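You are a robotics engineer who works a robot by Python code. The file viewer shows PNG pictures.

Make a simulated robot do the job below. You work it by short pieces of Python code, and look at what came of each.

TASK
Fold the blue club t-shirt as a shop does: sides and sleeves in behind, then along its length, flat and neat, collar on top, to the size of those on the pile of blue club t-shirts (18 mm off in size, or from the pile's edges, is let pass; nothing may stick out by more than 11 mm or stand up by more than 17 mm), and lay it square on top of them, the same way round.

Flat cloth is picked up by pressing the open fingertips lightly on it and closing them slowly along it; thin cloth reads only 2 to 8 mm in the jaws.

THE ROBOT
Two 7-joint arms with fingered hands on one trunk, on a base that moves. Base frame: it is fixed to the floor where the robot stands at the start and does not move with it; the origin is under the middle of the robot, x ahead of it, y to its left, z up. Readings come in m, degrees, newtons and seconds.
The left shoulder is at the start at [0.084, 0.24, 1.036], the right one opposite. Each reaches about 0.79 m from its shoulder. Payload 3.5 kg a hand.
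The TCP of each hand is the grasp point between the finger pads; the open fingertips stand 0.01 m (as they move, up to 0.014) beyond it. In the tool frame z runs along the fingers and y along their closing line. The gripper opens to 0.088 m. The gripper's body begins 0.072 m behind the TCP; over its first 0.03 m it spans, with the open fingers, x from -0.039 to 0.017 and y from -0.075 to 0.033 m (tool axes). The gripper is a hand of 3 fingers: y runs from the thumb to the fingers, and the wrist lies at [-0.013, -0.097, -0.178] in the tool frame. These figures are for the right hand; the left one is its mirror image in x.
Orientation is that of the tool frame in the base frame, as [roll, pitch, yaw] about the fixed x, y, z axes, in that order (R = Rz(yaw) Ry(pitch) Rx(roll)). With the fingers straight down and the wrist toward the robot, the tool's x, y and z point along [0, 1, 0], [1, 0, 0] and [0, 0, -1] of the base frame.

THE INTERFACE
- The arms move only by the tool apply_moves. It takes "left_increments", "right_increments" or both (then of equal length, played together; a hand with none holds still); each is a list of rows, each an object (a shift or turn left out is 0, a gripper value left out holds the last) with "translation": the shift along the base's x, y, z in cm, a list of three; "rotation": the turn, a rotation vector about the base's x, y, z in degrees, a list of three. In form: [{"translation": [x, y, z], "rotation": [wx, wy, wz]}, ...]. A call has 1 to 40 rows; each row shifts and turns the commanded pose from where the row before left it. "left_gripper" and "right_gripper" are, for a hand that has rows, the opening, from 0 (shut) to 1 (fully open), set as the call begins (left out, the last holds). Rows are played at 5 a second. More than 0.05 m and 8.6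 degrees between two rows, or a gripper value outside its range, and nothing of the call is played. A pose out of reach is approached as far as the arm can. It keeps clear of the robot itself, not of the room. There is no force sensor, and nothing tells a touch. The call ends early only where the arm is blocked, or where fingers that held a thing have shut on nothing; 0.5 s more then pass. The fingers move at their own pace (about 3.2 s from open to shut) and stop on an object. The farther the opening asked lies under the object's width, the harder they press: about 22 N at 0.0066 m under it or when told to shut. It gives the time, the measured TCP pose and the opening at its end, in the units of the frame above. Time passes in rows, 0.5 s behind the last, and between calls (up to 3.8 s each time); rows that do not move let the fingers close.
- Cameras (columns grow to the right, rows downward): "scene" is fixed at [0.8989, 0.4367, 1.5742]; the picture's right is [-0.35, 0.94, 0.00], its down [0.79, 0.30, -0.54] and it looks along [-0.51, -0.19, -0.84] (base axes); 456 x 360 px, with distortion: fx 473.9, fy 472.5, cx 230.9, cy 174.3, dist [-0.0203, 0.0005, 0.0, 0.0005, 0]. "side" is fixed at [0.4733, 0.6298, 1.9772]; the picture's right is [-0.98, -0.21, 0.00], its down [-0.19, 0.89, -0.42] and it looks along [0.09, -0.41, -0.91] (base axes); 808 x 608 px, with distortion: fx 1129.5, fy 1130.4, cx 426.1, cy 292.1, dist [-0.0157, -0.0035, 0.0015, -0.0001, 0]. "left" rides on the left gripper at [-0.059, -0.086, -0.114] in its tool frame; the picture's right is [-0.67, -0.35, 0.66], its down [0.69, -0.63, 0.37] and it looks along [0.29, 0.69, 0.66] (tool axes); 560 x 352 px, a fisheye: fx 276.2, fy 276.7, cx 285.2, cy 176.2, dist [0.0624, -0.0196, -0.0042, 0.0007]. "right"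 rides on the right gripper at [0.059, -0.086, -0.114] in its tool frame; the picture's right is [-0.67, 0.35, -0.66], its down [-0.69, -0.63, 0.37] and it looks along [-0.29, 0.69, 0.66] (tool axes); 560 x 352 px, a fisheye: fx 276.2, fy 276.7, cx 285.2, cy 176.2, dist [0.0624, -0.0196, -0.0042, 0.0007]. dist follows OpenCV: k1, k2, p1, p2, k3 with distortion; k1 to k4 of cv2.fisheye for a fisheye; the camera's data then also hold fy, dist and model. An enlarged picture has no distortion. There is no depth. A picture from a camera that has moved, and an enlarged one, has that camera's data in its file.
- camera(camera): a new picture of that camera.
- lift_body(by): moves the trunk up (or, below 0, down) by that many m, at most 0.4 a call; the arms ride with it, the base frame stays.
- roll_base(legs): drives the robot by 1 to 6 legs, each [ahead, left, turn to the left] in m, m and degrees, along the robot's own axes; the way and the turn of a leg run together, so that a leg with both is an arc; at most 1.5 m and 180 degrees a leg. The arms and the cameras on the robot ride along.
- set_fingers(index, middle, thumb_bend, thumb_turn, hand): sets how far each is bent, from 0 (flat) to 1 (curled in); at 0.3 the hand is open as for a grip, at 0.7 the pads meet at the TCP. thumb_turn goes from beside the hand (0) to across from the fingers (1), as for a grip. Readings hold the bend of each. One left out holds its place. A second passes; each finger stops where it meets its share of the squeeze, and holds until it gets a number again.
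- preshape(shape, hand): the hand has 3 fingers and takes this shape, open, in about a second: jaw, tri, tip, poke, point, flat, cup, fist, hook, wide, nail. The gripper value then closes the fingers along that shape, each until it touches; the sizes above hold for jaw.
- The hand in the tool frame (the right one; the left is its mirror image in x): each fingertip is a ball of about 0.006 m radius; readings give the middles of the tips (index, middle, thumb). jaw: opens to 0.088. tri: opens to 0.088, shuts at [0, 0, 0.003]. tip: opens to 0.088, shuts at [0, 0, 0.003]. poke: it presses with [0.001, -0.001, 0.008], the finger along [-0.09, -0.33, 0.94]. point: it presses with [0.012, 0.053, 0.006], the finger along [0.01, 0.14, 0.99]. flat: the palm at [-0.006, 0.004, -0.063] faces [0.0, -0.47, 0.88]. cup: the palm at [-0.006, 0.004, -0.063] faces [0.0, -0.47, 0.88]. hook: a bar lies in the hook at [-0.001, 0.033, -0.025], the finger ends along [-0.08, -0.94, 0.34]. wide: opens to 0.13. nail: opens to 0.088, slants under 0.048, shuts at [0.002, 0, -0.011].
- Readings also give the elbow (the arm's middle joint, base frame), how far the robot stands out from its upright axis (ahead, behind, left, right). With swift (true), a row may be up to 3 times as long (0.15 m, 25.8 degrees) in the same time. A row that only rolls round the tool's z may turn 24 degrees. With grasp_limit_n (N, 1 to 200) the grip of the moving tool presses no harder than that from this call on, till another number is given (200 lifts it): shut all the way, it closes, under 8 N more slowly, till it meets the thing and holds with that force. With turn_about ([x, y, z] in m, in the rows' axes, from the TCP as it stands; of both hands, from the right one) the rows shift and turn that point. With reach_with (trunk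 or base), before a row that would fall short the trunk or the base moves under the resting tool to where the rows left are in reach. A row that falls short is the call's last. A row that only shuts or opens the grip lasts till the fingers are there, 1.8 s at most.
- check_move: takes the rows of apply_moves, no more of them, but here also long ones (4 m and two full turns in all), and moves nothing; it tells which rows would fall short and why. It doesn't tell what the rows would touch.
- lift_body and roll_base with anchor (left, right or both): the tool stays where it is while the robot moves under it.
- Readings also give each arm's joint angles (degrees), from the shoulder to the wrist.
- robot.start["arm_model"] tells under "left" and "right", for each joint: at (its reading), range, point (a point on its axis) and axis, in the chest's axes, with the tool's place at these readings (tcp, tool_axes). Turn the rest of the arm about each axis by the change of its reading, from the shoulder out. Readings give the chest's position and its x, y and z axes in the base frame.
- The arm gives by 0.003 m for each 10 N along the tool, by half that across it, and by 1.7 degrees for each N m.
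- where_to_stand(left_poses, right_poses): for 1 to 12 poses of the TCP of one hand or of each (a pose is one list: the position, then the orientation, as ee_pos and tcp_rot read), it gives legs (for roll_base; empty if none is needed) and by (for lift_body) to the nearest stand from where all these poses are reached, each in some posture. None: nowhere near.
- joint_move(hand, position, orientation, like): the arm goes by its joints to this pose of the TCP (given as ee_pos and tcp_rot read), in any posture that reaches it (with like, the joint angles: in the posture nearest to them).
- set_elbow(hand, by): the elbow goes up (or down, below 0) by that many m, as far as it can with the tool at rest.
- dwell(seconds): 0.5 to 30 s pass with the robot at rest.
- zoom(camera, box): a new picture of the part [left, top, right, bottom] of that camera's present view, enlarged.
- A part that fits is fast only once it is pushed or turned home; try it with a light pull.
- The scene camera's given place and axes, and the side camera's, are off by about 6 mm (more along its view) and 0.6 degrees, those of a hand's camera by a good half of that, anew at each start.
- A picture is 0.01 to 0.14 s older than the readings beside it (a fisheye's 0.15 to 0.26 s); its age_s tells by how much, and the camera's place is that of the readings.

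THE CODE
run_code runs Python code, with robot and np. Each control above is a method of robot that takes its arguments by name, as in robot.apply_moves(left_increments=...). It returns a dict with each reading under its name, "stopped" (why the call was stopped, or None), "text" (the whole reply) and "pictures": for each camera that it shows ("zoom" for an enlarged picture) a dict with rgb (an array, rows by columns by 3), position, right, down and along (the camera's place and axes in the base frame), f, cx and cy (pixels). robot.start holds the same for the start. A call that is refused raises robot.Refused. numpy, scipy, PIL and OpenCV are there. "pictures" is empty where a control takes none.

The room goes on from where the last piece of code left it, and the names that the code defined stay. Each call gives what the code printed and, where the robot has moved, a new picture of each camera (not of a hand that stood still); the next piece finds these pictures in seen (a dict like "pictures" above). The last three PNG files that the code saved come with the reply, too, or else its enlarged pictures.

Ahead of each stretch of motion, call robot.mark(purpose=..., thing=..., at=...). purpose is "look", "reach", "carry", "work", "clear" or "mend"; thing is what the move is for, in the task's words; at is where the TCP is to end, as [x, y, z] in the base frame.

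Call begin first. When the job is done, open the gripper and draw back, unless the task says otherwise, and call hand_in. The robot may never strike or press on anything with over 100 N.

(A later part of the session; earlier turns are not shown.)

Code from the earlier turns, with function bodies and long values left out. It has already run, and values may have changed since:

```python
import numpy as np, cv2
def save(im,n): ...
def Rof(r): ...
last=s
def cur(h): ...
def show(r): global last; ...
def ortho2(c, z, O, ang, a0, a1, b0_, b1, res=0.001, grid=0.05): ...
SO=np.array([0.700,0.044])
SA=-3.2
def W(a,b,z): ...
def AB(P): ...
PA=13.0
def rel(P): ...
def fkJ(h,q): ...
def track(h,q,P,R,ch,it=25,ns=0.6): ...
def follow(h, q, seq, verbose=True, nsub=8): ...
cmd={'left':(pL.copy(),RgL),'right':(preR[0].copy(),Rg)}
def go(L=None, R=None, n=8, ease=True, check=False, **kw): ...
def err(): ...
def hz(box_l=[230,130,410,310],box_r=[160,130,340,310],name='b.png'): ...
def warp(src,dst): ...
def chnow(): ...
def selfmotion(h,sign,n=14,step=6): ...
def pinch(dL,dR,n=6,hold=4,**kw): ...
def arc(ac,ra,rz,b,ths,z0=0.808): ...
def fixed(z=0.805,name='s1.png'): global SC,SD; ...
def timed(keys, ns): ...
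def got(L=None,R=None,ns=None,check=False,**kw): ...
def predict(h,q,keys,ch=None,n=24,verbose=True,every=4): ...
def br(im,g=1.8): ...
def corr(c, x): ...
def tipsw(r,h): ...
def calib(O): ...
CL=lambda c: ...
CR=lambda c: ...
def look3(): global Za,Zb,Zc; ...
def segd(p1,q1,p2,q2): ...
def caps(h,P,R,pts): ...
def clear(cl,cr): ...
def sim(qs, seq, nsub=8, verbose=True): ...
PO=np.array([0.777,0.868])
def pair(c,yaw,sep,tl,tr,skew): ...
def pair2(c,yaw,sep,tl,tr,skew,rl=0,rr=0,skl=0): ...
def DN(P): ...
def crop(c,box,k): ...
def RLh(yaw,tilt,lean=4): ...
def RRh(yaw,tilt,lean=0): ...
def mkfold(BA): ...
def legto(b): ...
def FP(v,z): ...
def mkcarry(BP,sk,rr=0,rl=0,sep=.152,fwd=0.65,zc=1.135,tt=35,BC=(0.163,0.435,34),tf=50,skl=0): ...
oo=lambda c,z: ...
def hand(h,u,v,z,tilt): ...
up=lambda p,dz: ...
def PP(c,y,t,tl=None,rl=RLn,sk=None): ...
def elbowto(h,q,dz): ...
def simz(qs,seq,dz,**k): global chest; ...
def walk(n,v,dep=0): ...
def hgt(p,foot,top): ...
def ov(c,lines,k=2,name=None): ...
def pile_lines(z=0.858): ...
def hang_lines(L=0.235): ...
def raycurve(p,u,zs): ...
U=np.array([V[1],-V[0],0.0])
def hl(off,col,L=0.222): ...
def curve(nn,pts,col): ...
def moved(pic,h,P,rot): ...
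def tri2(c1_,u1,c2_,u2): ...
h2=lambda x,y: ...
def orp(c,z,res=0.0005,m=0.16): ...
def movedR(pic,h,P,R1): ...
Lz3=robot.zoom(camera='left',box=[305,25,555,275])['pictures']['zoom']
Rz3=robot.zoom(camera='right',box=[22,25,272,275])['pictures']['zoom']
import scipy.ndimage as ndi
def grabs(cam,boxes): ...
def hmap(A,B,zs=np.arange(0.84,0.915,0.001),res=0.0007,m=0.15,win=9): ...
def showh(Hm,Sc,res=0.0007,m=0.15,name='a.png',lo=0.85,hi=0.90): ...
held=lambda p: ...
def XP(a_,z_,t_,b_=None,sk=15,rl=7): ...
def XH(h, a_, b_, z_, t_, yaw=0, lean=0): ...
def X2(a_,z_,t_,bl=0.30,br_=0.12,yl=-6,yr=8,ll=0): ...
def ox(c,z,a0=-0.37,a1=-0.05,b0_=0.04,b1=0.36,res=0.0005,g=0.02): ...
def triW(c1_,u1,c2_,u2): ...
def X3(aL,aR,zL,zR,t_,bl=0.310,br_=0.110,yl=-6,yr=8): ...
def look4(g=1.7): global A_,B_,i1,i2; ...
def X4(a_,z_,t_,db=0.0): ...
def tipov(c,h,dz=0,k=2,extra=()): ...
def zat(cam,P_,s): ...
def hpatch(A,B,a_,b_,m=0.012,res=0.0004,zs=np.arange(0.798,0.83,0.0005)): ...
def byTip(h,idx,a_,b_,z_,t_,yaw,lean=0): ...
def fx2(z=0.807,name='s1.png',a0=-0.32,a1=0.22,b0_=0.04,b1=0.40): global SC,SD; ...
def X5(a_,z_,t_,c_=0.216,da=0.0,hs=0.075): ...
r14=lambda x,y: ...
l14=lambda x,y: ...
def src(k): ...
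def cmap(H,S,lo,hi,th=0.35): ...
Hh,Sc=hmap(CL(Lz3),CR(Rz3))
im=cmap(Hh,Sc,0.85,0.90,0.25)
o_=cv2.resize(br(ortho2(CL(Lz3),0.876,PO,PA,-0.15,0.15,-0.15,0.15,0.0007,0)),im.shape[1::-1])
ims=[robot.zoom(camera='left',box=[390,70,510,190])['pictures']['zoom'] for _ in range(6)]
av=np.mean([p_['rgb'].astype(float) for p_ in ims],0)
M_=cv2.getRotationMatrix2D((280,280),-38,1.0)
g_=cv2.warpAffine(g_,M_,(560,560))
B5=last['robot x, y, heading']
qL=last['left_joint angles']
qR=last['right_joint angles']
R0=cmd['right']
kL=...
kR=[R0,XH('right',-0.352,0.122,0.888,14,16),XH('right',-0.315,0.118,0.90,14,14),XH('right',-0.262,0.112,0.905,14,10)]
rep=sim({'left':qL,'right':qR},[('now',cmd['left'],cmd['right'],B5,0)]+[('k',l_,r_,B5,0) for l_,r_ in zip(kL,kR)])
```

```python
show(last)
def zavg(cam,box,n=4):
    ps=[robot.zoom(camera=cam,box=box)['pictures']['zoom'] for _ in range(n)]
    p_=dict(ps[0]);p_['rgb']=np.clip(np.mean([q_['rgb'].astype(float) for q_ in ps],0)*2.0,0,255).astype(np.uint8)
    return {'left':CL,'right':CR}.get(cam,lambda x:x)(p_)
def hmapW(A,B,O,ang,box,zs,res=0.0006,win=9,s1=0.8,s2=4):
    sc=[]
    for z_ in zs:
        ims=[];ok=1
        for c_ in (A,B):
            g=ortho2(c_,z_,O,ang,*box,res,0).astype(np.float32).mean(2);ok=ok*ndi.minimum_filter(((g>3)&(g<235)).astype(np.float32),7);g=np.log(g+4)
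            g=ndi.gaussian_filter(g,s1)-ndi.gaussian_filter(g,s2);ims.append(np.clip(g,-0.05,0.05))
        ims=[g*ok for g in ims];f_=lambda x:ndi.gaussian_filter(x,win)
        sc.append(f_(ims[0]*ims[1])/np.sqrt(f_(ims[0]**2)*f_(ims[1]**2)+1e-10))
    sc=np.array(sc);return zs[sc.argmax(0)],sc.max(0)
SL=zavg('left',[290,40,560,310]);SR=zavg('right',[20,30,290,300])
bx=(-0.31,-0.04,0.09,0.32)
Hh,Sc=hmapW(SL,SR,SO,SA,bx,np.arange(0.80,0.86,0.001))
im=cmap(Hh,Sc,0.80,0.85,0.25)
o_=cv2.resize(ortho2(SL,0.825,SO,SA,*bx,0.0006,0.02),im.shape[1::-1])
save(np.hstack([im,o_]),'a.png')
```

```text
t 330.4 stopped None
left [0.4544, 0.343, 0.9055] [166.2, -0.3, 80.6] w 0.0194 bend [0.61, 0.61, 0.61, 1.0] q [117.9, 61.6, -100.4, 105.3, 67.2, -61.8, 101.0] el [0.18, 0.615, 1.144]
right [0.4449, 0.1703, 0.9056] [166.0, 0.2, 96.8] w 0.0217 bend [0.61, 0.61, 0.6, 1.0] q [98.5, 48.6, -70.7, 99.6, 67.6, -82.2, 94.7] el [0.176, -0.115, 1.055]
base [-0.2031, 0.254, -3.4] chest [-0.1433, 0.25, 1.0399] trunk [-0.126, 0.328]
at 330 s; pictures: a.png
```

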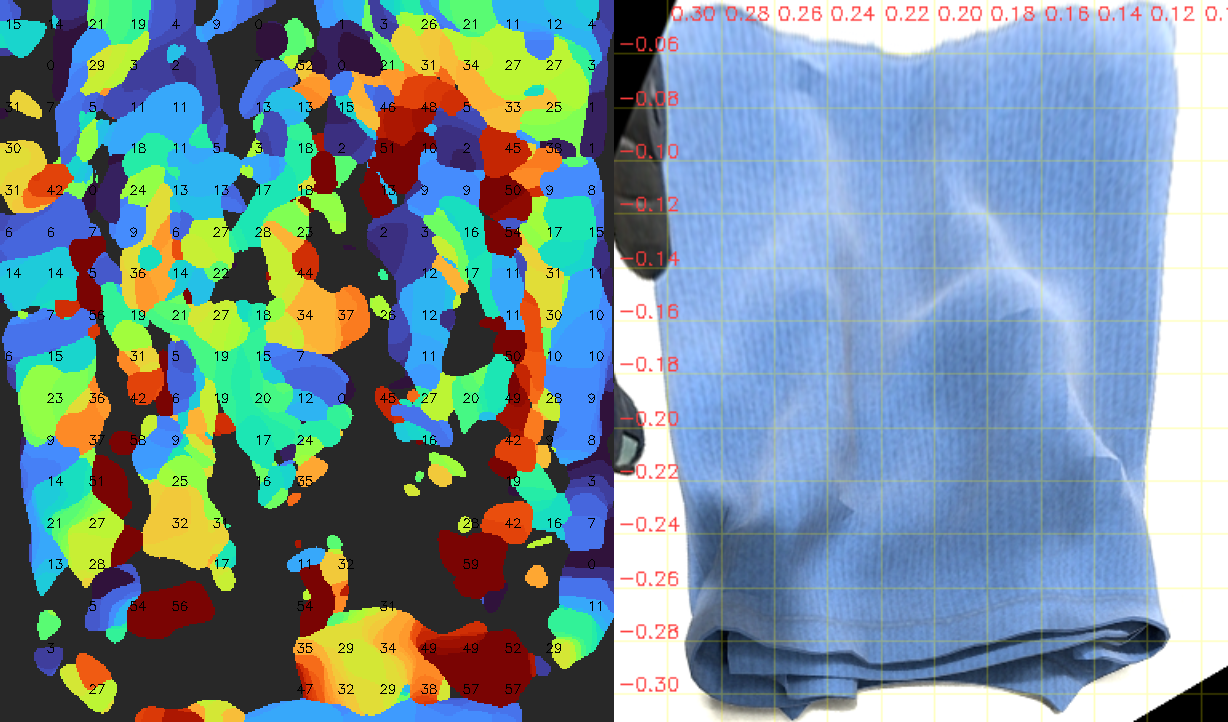

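```python
robot.mark(purpose='work',thing='press the folded blue club t-shirt flat',at=W(-0.225,0.15,0.77).tolist())
r=robot.preshape(shape='flat',hand='right');r=robot.preshape(shape='flat',hand='left');show(r)
print(r['left_fingertips'],r['right_fingertips'])
z1=zat('side',W(-0.24,0.2,0.93),300);z2=zat('scene',W(-0.24,0.2,0.93),180)
save(np.hstack([cv2.resize(br(z1['rgb'],1.5),(640,640)),cv2.resize(br(z2['rgb'],1.5),(640,640))]),'a.png')
```

```text
t 332.2 stopped None
left [0.4544, 0.3427, 0.9058] [166.1, -0.3, 80.7] w 0.0806 bend [0.02, 0.02, 0.71, 0.24] q [117.8, 61.5, -100.4, 105.3, 67.1, -61.9, 101.2] el [0.18, 0.615, 1.144]
right [0.4445, 0.1703, 0.9056] [166.0, 0.2, 96.8] w 0.0 bend [0.01, 0.0, 0.7, 0.0] q [98.5, 48.6, -70.7, 99.7, 67.5, -82.2, 94.8] el [0.176, -0.115, 1.054]
base [-0.2031, 0.254, -3.4] chest [-0.1435, 0.2499, 1.0399] trunk [-0.126, 0.328]
[[-0.0091, 0.0791, -0.0176], [0.0085, 0.0872, -0.0137], [-0.0374, 0.0451, -0.0374]] [[0.0098, 0.0775, -0.0164], [-0.0089, 0.089, -0.016], [0.0334, 0.0467, -0.0406]]
at 332 s; pictures: scene, right, left, side, a.png
```

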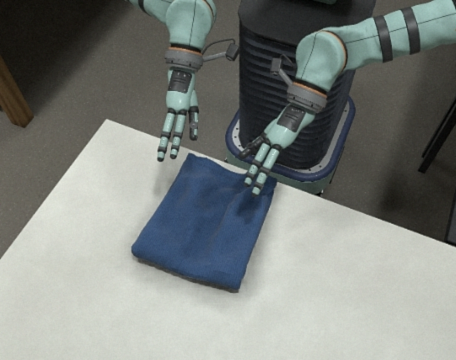

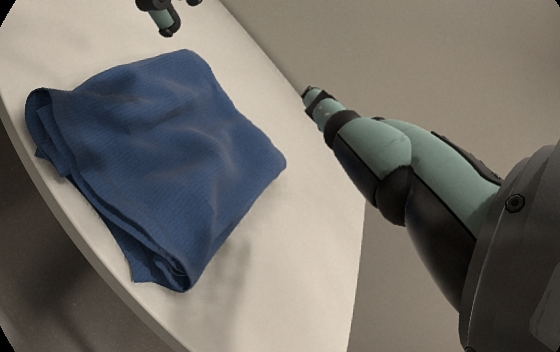

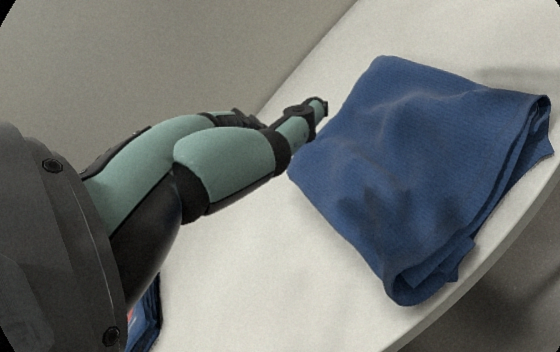

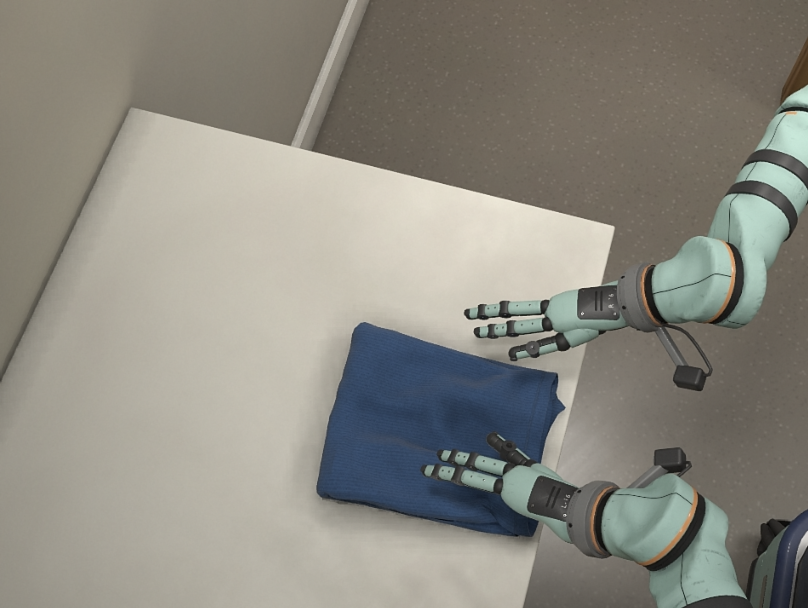

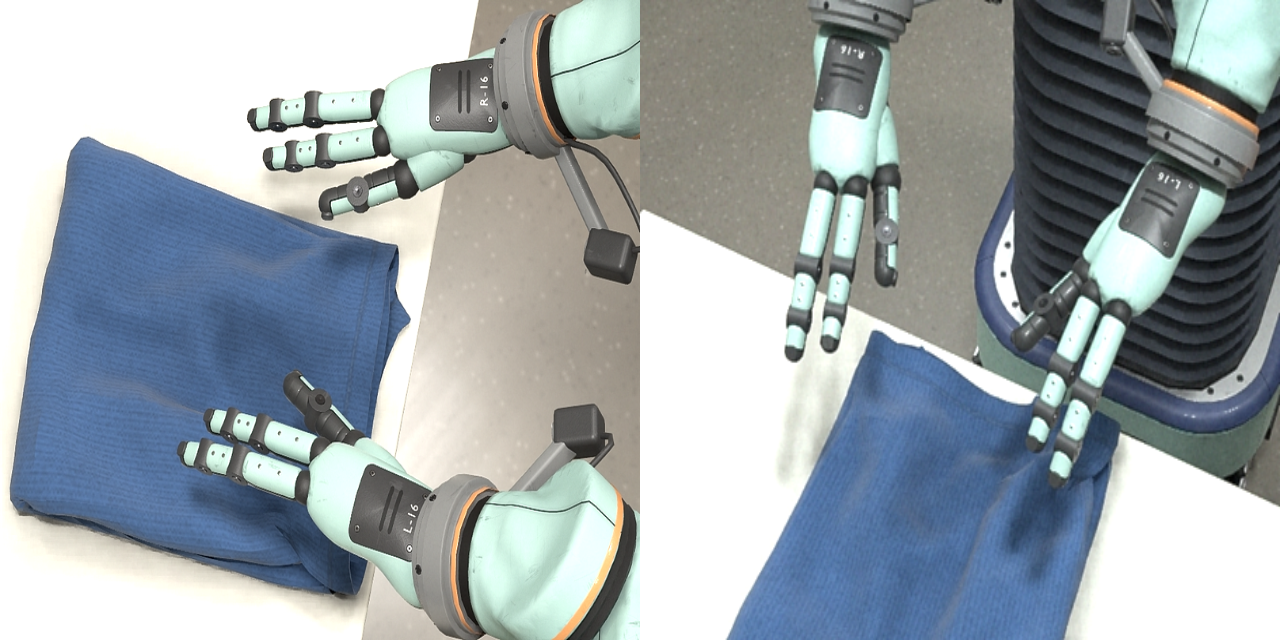

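```python
fR_=np.array([0.0098,0.0775,-0.0164]);fL_=fR_*[-1,1,1]
def FH(h,a_,b_,z_,t_,yaw,lean=0):
    R_=XH(h,0,0,0,t_,yaw,lean)[1];return (W(a_,b_,z_)-R_@(fL_ if h=='left' else fR_),R_)
B5=last['robot x, y, heading'];qL=last['left_joint angles'];qR=last['right_joint angles']
for h in cmd: cmd[h]=cur(h)
kL=[FH('left',-0.172,0.262,0.875,22,-7),FH('left',-0.172,0.262,0.8235,24,-7)]
kR=[FH('right',-0.163,0.175,0.875,23,15),FH('right',-0.163,0.175,0.826,26,15)]
dL=FH('left',-0.229,0.261,0.8235,24,-8);dR=FH('right',-0.224,0.174,0.826,26,14)
rep=sim({'left':qL,'right':qR},[('now',cmd['left'],cmd['right'],B5,0)]+[('k',l_,r_,B5,0) for l_,r_ in zip(kL+[dL],kR+[dR])])
for h,k_ in (('left',kL[-1]),('right',kR[-1])):
    sx=-1 if h=='left' else 1
    for nm,p_ in (('cam',[0.059,-0.086,-0.114]),('palm',[-0.006,0.004,-0.063]),('thenar',[0.01,-0.044,-0.075]),('wrist',[-0.013,-0.097,-0.178]),('thumb',[0.0334,0.0467,-0.0406]),('mid',[-0.0089,0.089,-0.016])):
        print(h,nm,np.round(AB(k_[0]+k_[1]@(np.array(p_)*[sx,1,1]))[0],3))
```

```text
now       gap 34 l [117, 61, -101, 104, 67, -62, 102] e0 m40 el[0.19, 0.61, 1.14] zmin1.14 | r [98, 49, -71, 99, 67, -81, 94] e0 m45 el[0.18, -0.11, 1.05] zmin1.05
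k         gap 11 l [104, 55, -100, 100, 41, -59, 115] e0 m40 el[0.2, 0.61, 1.08] zmin1.08 | r [89, 39, -74, 88, 41, -64, 93] e0 m46 el[0.18, -0.08, 0.99] zmin0.99
k         gap 11 l [96, 52, -99, 96, 29, -60, 121] e0 m44 el[0.21, 0.6, 1.04] zmin1.04 | r [83, 36, -75, 84, 27, -59, 97] e0 m56 el[0.18, -0.08, 0.95] zmin0.95
k         gap 12 l [94, 56, -99, 110, 28, -70, 126] e0 m34 el[0.2, 0.62, 1.04] zmin1.04 | r [78, 39, -73, 100, 27, -74, 105] e0 m44 el[0.16, -0.1, 0.94] zmin0.94
left cam [-0.366  0.236  0.846]
left palm [-0.256  0.288  0.836]
left thenar [-0.306  0.278  0.828]
left wrist [-0.393  0.312  0.9  ]
left thumb [-0.213  0.243  0.833]
left mid [-0.159  0.279  0.828]
right cam [-0.359  0.173  0.842]
right palm [-0.242  0.137  0.836]
right thenar [-0.293  0.14   0.825]
right wrist [-0.377  0.094  0.895]
right thumb [-0.206  0.188  0.834]
right mid [-0.148  0.16   0.831]
at 332 s; pictures: none, as the robot has not moved
```

```python
kL=[FH('left',-0.172,0.260,0.875,22,-10),FH('left',-0.172,0.259,0.8235,24,-10)]
kR=[FH('right',-0.163,0.175,0.875,23,17),FH('right',-0.163,0.176,0.826,26,17)]
r=got(L=kL,R=kR,ns=[6,6])
print(r['left_fingertips'],r['right_fingertips']);print(AB(tipsw(r,'left')),AB(tipsw(r,'right')))
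fx2(0.82,a0=-0.37,a1=0.0)
```

```text
t 335.1 stopped None
left [0.4823, 0.3366, 0.7769] [156.1, 0.3, 76.9] w 0.0 bend [0.0, 0.0, 0.32, 0.0] q [95.7, 53.7, -97.8, 97.1, 27.3, -55.3, 117.1] el [0.201, 0.608, 1.037]
right [0.4882, 0.2048, 0.7773] [153.9, -0.4, 103.9] w 0.0 bend [0.01, 0.0, 0.7, 0.0] q [82.3, 37.0, -73.7, 85.4, 26.7, -57.4, 94.6] el [0.173, -0.085, 0.952]
base [-0.2031, 0.254, -3.4] chest [-0.1435, 0.25, 1.0401] trunk [-0.126, 0.328]
  left ab [-0.2337  0.28    0.7769] meas-cmd mm [-0.2  0.2 -0.1] rot [-0.3  0.2  0.1] tips z [0.8267 0.8274 0.8332]
  right ab [-0.2204  0.1487  0.7773] meas-cmd mm [-0.6  0.4  0. ] rot [ 0.4 -0.   0.1] tips z [0.8271 0.8308 0.8345]
[[-0.0089, 0.0793, -0.0193], [0.0092, 0.0897, -0.0155], [-0.0349, 0.0482, -0.04]] [[0.0092, 0.0783, -0.017], [-0.0089, 0.089, -0.016], [0.0334, 0.0467, -0.0406]]
[[-0.1715  0.2604  0.8267]
 [-0.1575  0.2763  0.8274]
 [-0.2122  0.2411  0.8332]] [[-0.163   0.1757  0.8271]
 [-0.1481  0.1613  0.8308]
 [-0.2071  0.1873  0.8345]]
at 335 s; pictures: scene, right, left, side, s1.png
```

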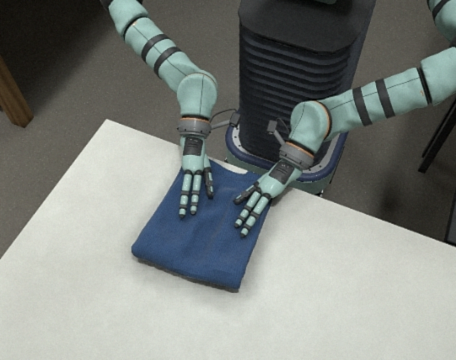

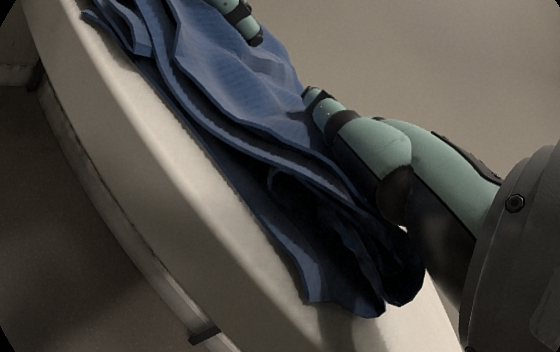

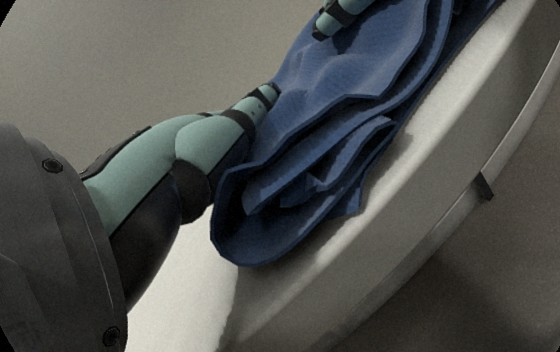

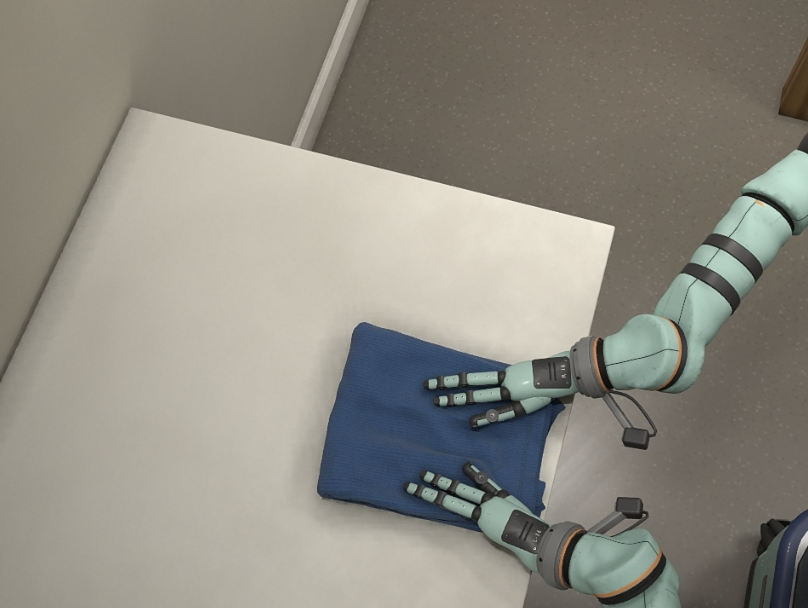

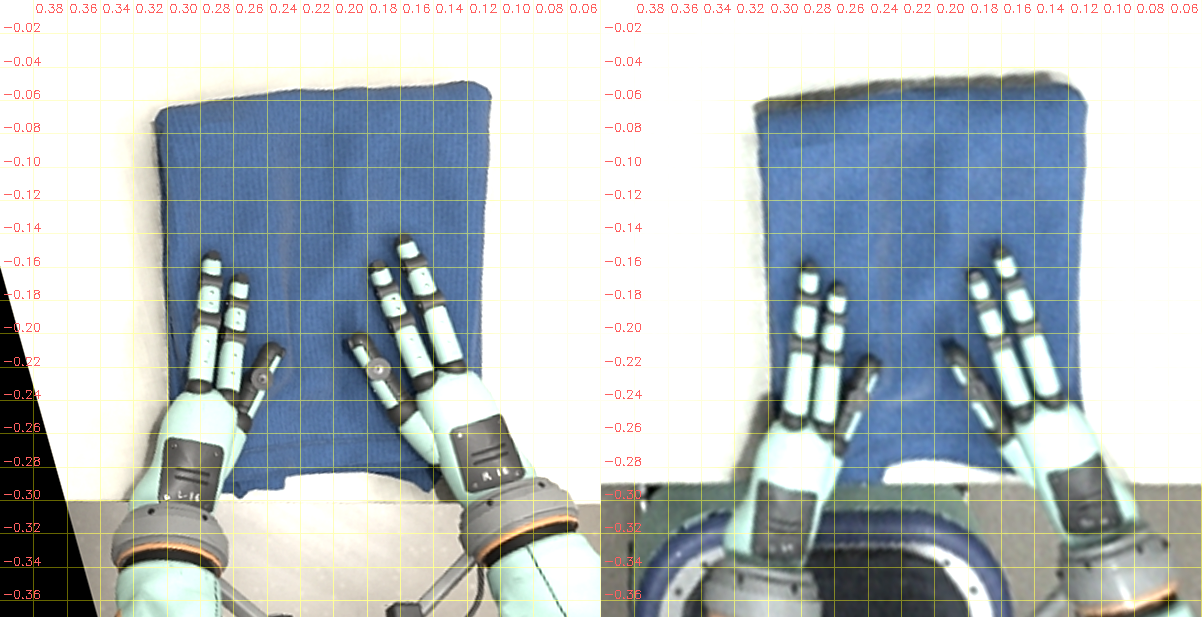

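```python
pL=FH('left',-0.172,0.259,0.8165,24,-10);pR=FH('right',-0.163,0.176,0.8185,26,17)
r=got(L=[pL],R=[pR],ns=[4])
print(r['left_fingertips'],r['right_fingertips']);print(AB(tipsw(r,'left')),AB(tipsw(r,'right')))
save(np.hstack([br(r['pictures']['left']['rgb'],2.4),br(r['pictures']['right']['rgb'],2.4)]) if 'left' in r['pictures'] else np.zeros((9,9,3),np.uint8),'a.png')
```

```text
t 336.5 stopped None
left [0.4822, 0.3371, 0.7701] [156.1, 0.3, 76.9] w 0.0 bend [0.0, 0.0, 0.32, 0.0] q [94.7, 53.2, -97.6, 96.4, 26.2, -55.1, 117.4] el [0.201, 0.608, 1.032]
right [0.4888, 0.2051, 0.7694] [153.8, -0.4, 103.9] w 0.0806 bend [0.01, 0.0, 0.7, 0.0] q [81.5, 36.3, -73.7, 84.3, 25.3, -56.6, 94.7] el [0.172, -0.083, 0.947]
base [-0.2031, 0.254, -3.4] chest [-0.1438, 0.2501, 1.0401] trunk [-0.126, 0.328]
  left ab [-0.2338  0.2805  0.7701] meas-cmd mm [-0.3  0.7  0.1] rot [-0.3  0.2  0.1] tips z [0.8225 0.8206 0.8264]
  right ab [-0.2199  0.1491  0.7694] meas-cmd mm [ 0.   0.7 -0.4] rot [ 0.4 -0.1  0.1] tips z [0.8224 0.823  0.8267]
[[-0.0088, 0.0825, -0.0207], [0.0092, 0.0897, -0.0155], [-0.0349, 0.0482, -0.04]] [[0.0092, 0.0795, -0.0199], [-0.0089, 0.089, -0.016], [0.0334, 0.0467, -0.0406]]
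[[-0.1692  0.2606  0.8225]
 [-0.1576  0.2768  0.8206]
 [-0.2123  0.2416  0.8264]] [[-0.1627  0.1759  0.8224]
 [-0.1476  0.1616  0.823 ]
 [-0.2067  0.1877  0.8267]]
at 337 s; pictures: scene, right, left, side, a.png
```

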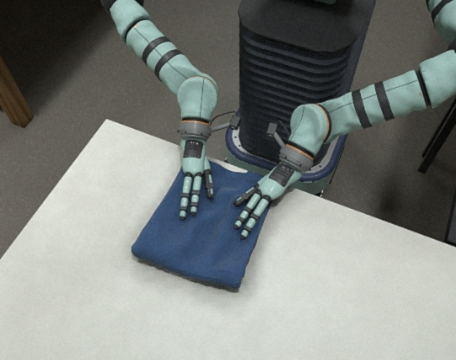

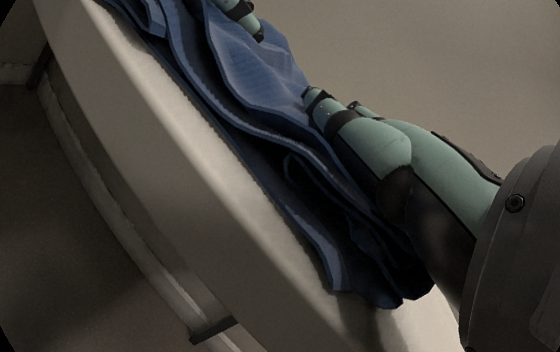

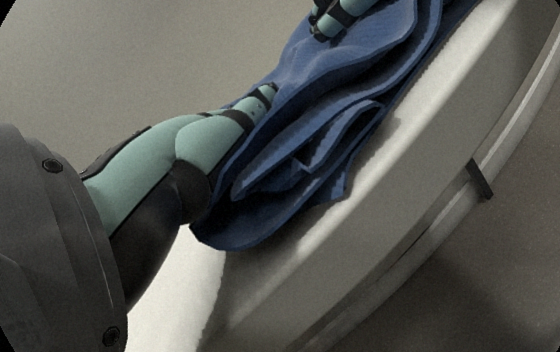

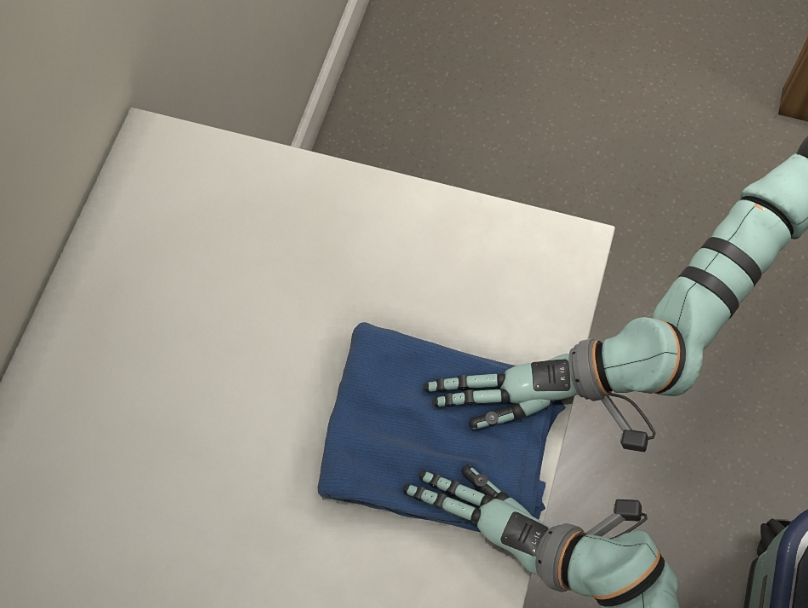

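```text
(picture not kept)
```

```python
robot.mark(purpose='work',thing='slide the folded blue club t-shirt to the table edge',at=(cmd['right'][0]-0.06*U).tolist())
r=go(L=[FH('left',-0.1955,0.2597,0.8160,24,-10.5)],R=[FH('right',-0.188,0.1765,0.818,26,16.5)],n=6)
print(AB(tipsw(r,'left')),AB(tipsw(r,'right')))
fx2(0.81,a0=-0.37,a1=0.0)
```

```text
t 338.4 stopped None
left [0.4593, 0.339, 0.7692] [156.1, 0.3, 76.4] w 0.0 bend [0.0, 0.0, 0.32, 0.0] q [93.3, 55.5, -96.8, 102.3, 25.4, -59.1, 119.1] el [0.195, 0.62, 1.03]
right [0.4637, 0.2067, 0.7689] [153.8, -0.4, 103.3] w 0.0 bend [0.0, 0.0, 0.7, 0.0] q [79.8, 37.9, -73.6, 91.1, 25.2, -62.8, 98.5] el [0.167, -0.093, 0.943]
base [-0.2031, 0.254, -3.4] chest [-0.1438, 0.2501, 1.0401] trunk [-0.126, 0.328]
  left ab [-0.2568  0.2811  0.7692] meas-cmd mm [-0.   0.1 -0.3] rot [-0.3  0.2  0.1] tips z [0.823  0.8216 0.8255]
  right ab [-0.245   0.1493  0.7689] meas-cmd mm [ 0.1 -0.1 -0.4] rot [ 0.4 -0.1 -0. ] tips z [0.8233 0.8225 0.8262]
[[-0.1923  0.2595  0.823 ]
 [-0.1817  0.2767  0.8216]
 [-0.2356  0.242   0.8255]] [[-0.1866  0.1761  0.8233]
 [-0.1726  0.161   0.8225]
 [-0.2314  0.1877  0.8262]]
at 338 s; pictures: scene, right, left, side, s1.png
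```

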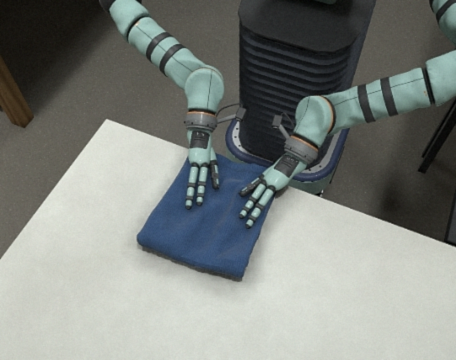

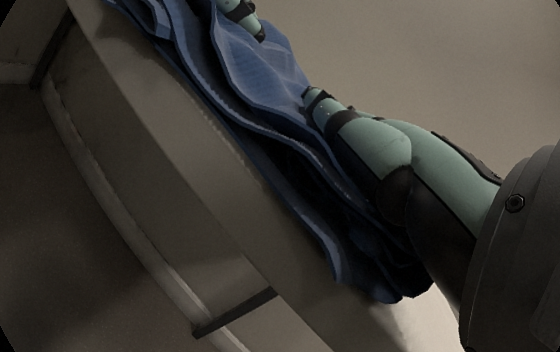

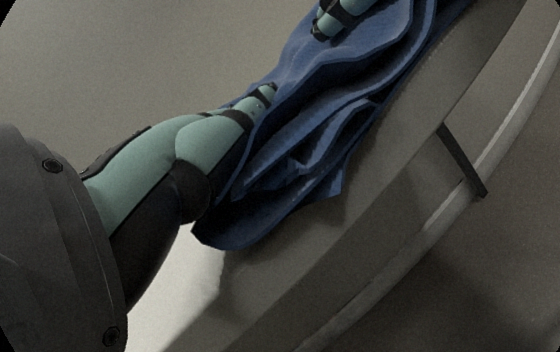

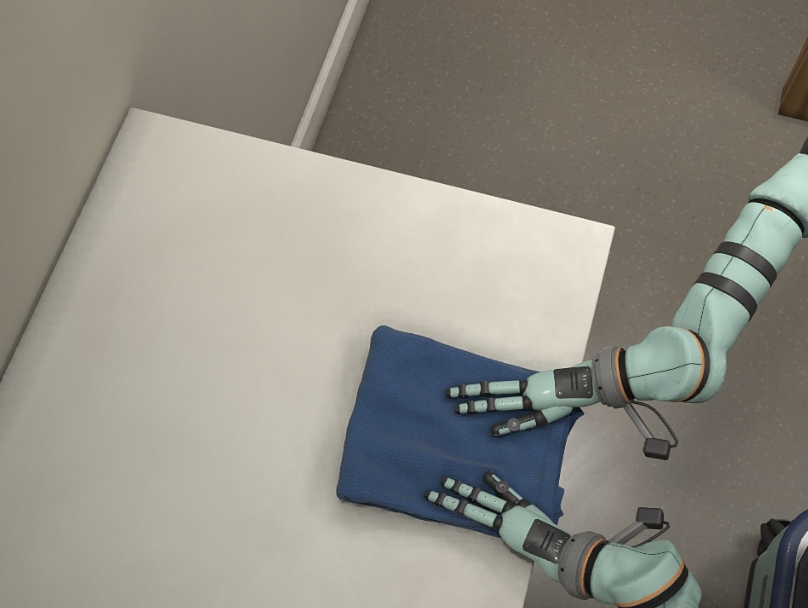

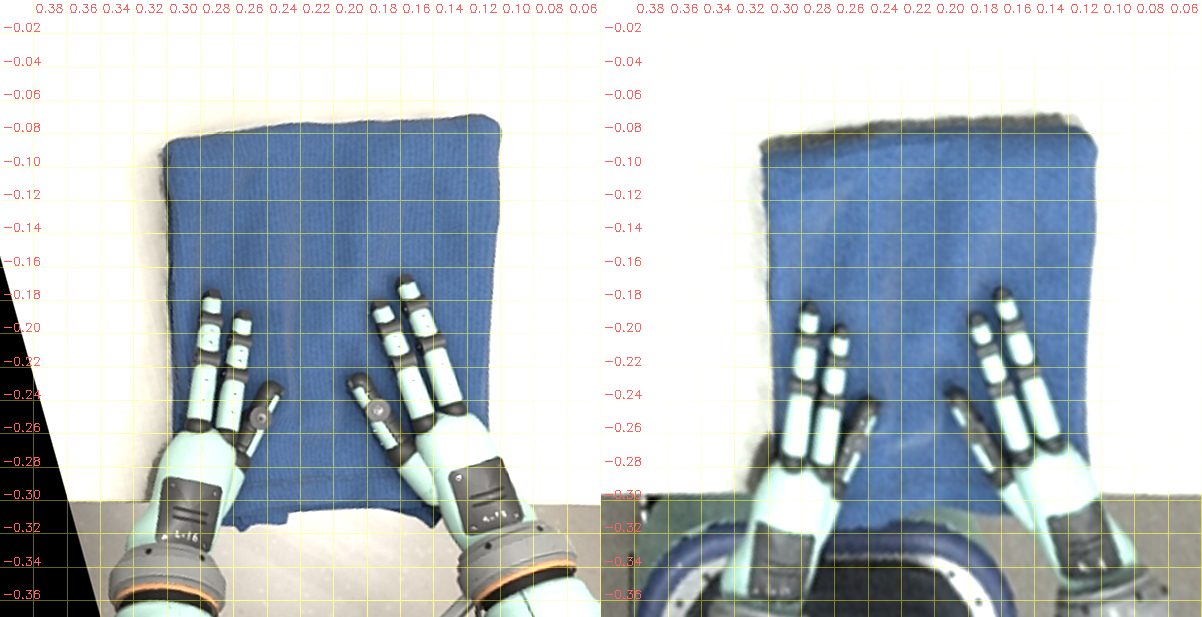

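```python
kL=[FH('left',-0.2275,0.2597,0.8160,24,-10.5),FH('left',-0.2275,0.2597,0.8160,24,-10.5),FH('left',-0.229,0.260,0.84,25,-10.5),FH('left',-0.25,0.265,0.875,27,-10)]
kR=[FH('right',-0.221,0.1765,0.818,26,16.5),FH('right',-0.221,0.1765,0.818,26,16.5),FH('right',-0.223,0.176,0.845,27,16.5),FH('right',-0.25,0.155,0.878,28,14)]
qL=last['left_joint angles'];qR=last['right_joint angles']
rep=sim({'left':qL,'right':qR},[('now',cmd['left'],cmd['right'],B5,0)]+[('k',l_,r_,B5,0) for l_,r_ in zip(kL,kR)])
if all(c_>0.008 and i[h]['e']<6 and i[h]['m']>6 for _,i,c_,_ in rep for h in i):
    r=got(L=kL,R=kR,ns=[7,1,3,3])
    fx2(0.81,a0=-0.38,a1=-0.04)
    A_=zavg('left',[230,0,560,330],2);B_=zavg('right',[20,0,350,330],2)
    save(cv2.resize(np.hstack([A_['rgb'],B_['rgb']]),None,fx=1.5,fy=1.5,interpolation=cv2.INTER_CUBIC),'c.png')
```

```text
now       gap 25 l [93, 55, -97, 101, 25, -59, 119] e0 m43 el[0.2, 0.62, 1.03] zmin1.03 | r [80, 38, -74, 90, 25, -62, 98] e0 m54 el[0.17, -0.09, 0.94] zmin0.94
k         gap 25 l [91, 57, -97, 109, 25, -66, 122] e0 m35 el[0.19, 0.63, 1.03] zmin1.03 | r [77, 40, -73, 99, 25, -69, 101] e0 m45 el[0.16, -0.1, 0.94] zmin0.94
k         gap 25 l [91, 57, -97, 109, 25, -66, 122] e0 m35 el[0.19, 0.63, 1.03] zmin1.03 | r [77, 40, -73, 99, 25, -69, 101] e0 m45 el[0.16, -0.1, 0.94] zmin0.94
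k         gap 25 l [93, 59, -96, 112, 27, -67, 122] e0 m32 el[0.19, 0.64, 1.04] zmin1.03 | r [79, 41, -72, 102, 28, -72, 101] e0 m42 el[0.16, -0.11, 0.95] zmin0.94
k         gap 28 l [95, 63, -94, 119, 30, -73, 123] e0 m25 el[0.18, 0.65, 1.06] zmin1.04 | r [78, 45, -69, 112, 32, -82, 105] e0 m32 el[0.15, -0.13, 0.95] zmin0.95
t 341.8 stopped None
left [0.407, 0.3467, 0.8244] [153.2, 0.2, 76.9] w 0.0 bend [0.0, 0.0, 0.32, 0.0] q [96.8, 64.0, -95.5, 120.4, 29.9, -72.3, 123.9] el [0.176, 0.651, 1.06]
right [0.4015, 0.1922, 0.8267] [152.1, -0.3, 101.0] w 0.0 bend [0.0, 0.0, 0.7, 0.0] q [78.3, 45.3, -68.5, 112.9, 32.8, -83.2, 105.2] el [0.154, -0.129, 0.953]
base [-0.2031, 0.254, -3.4] chest [-0.1435, 0.2502, 1.0394] trunk [-0.126, 0.328]
  left ab [-0.3094  0.2859  0.8244] meas-cmd mm [-0.4  0.5 -0.8] rot [-0.1  0.2  0.1] tips z [0.8815 0.8805 0.882 ]
  right ab [-0.3063  0.1313  0.8267] meas-cmd mm [ 0.3  0.5 -0.4] rot [0.3 0.2 0.2] tips z [0.883  0.8824 0.8846]
at 342 s; pictures: scene, right, left, side, s1.png, c.png
```

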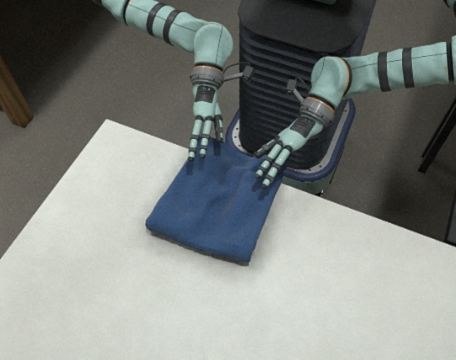

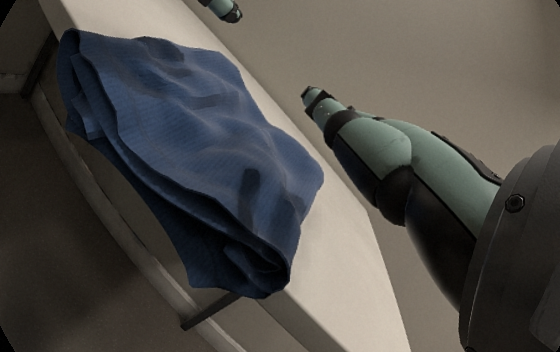

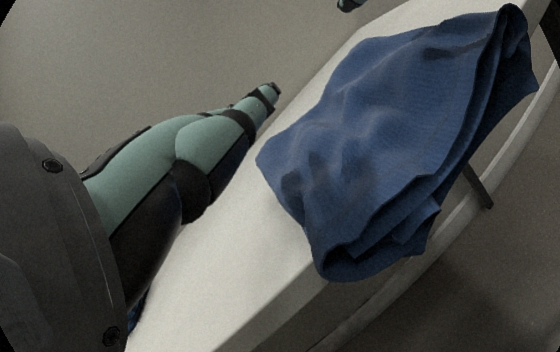

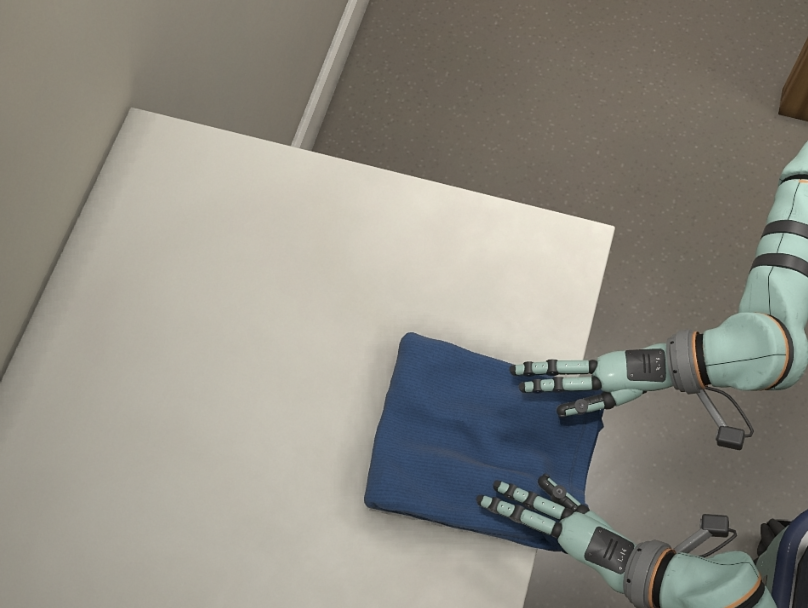

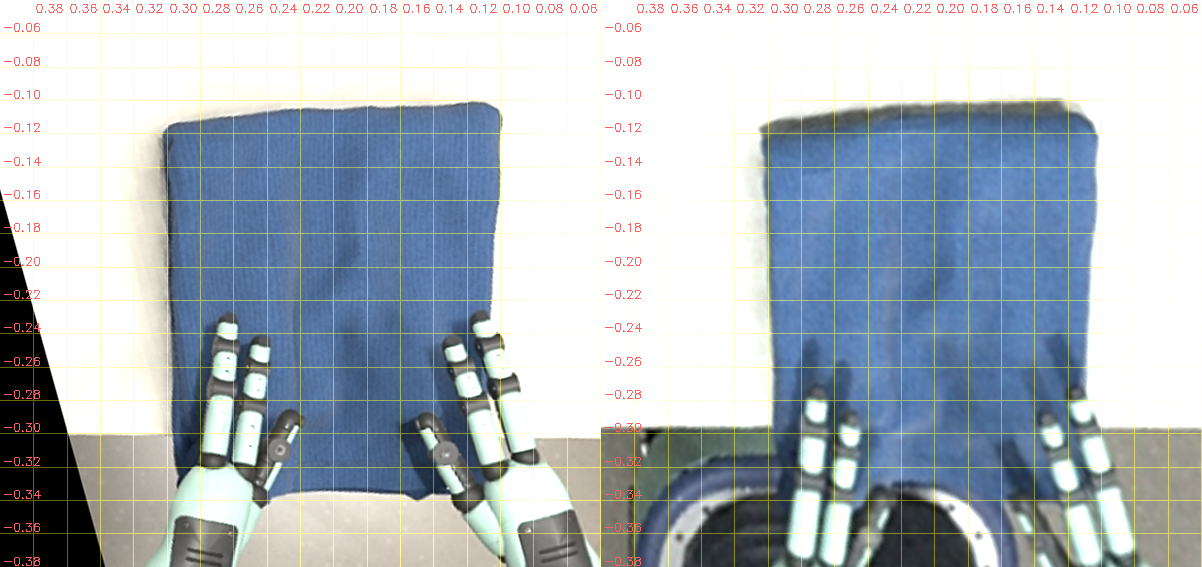

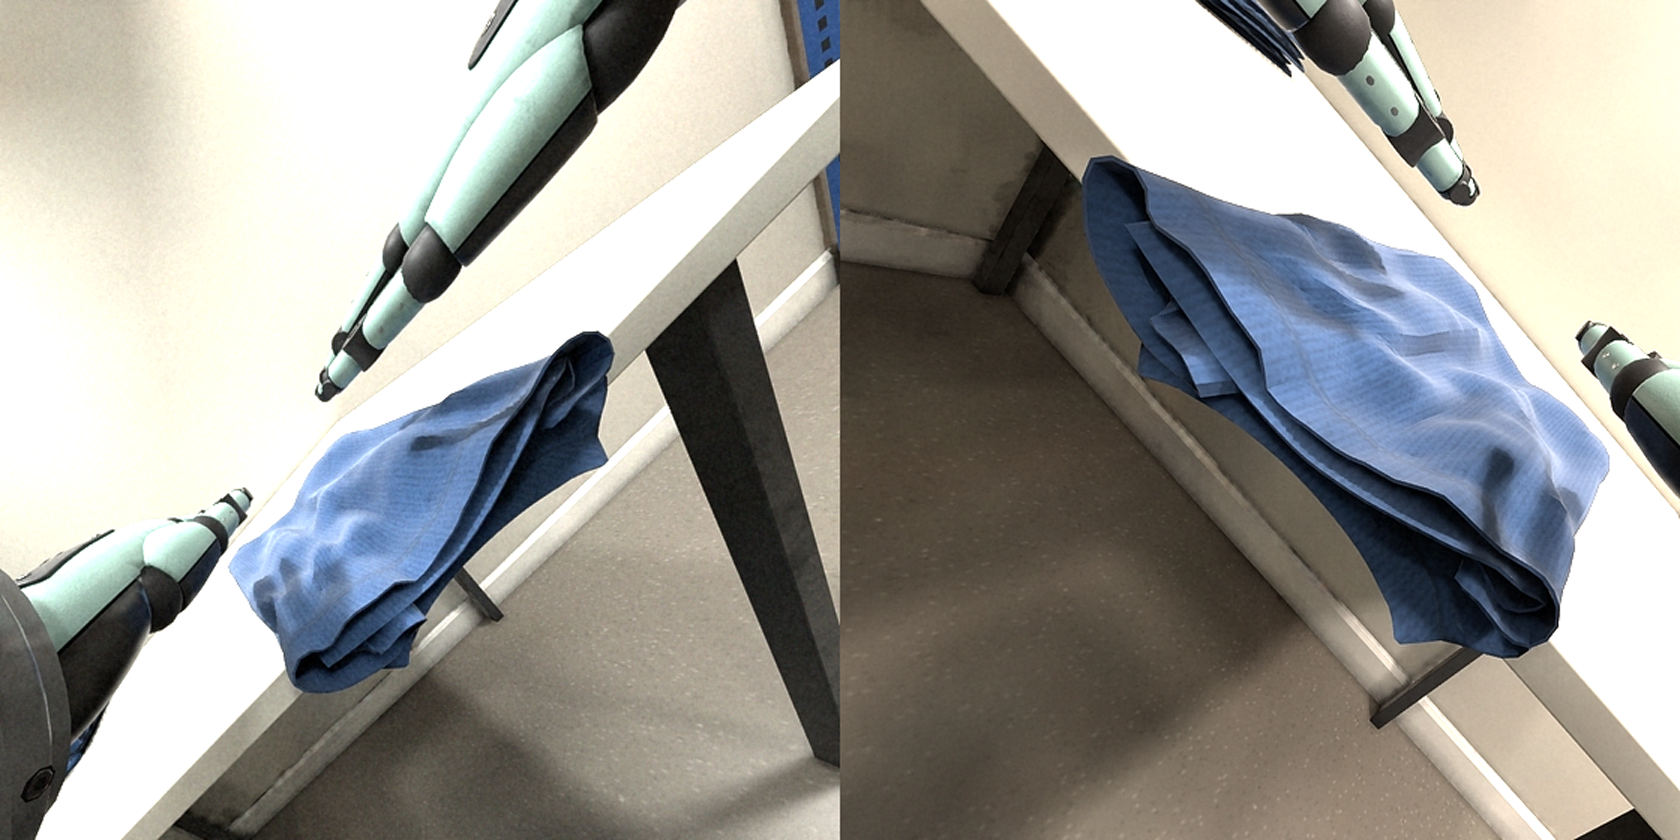

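```python
def T15(uL,uR): return triW(A_,[uL[0]/1.5-0.17,uL[1]/1.5-0.17],B_,[(uR[0]-840)/1.5-0.17,uR[1]/1.5-0.17])
for nm,u1,u2 in [('R collar',(607,462),(1397,641)),('L collar',(407,666),(1142,375)),('R hem loop',(604,334),(1558,618)),('L hem loop',(297,688),(1090,162)),('L inner',(332,668),(1126,225)),('L flap',(424,618),(1197,394)),('R collar root',(597,438),(1428,617))]:
    print(nm,T15(u1,u2))
print(AB(A_['position']),AB(B_['position']))
P1=zavg('left',[440,0,560,120],3);P2=zavg('right',[170,190,330,350],3);P3=zavg('left',[290,170,450,330],3);P4=zavg('right',[20,10,160,150],3)
save(np.vstack([np.hstack([br(P3['rgb'],1.3),br(P1['rgb'],1.3)]),np.hstack([br(P4['rgb'],1.3),br(P2['rgb'],1.3)])]),'a.png')
```

```text
R collar (array([-0.3401,  0.1382,  0.7804]), 1.8)
L collar (array([-0.3343,  0.2544,  0.7708]), 3.0)
R hem loop (array([-0.3344,  0.1123,  0.8215]), 5.8)
L hem loop (array([-0.3395,  0.2949,  0.8114]), 3.4)
L inner (array([-0.3399,  0.2774,  0.8064]), 4.2)
L flap (array([-0.3388,  0.2334,  0.787 ]), 0.6)
R collar root (array([-0.3403,  0.138 ,  0.7938]), 3.4)
[[-0.4434  0.2561  0.8861]] [[-0.4454  0.1551  0.8846]]
at 342 s; pictures: a.png
```

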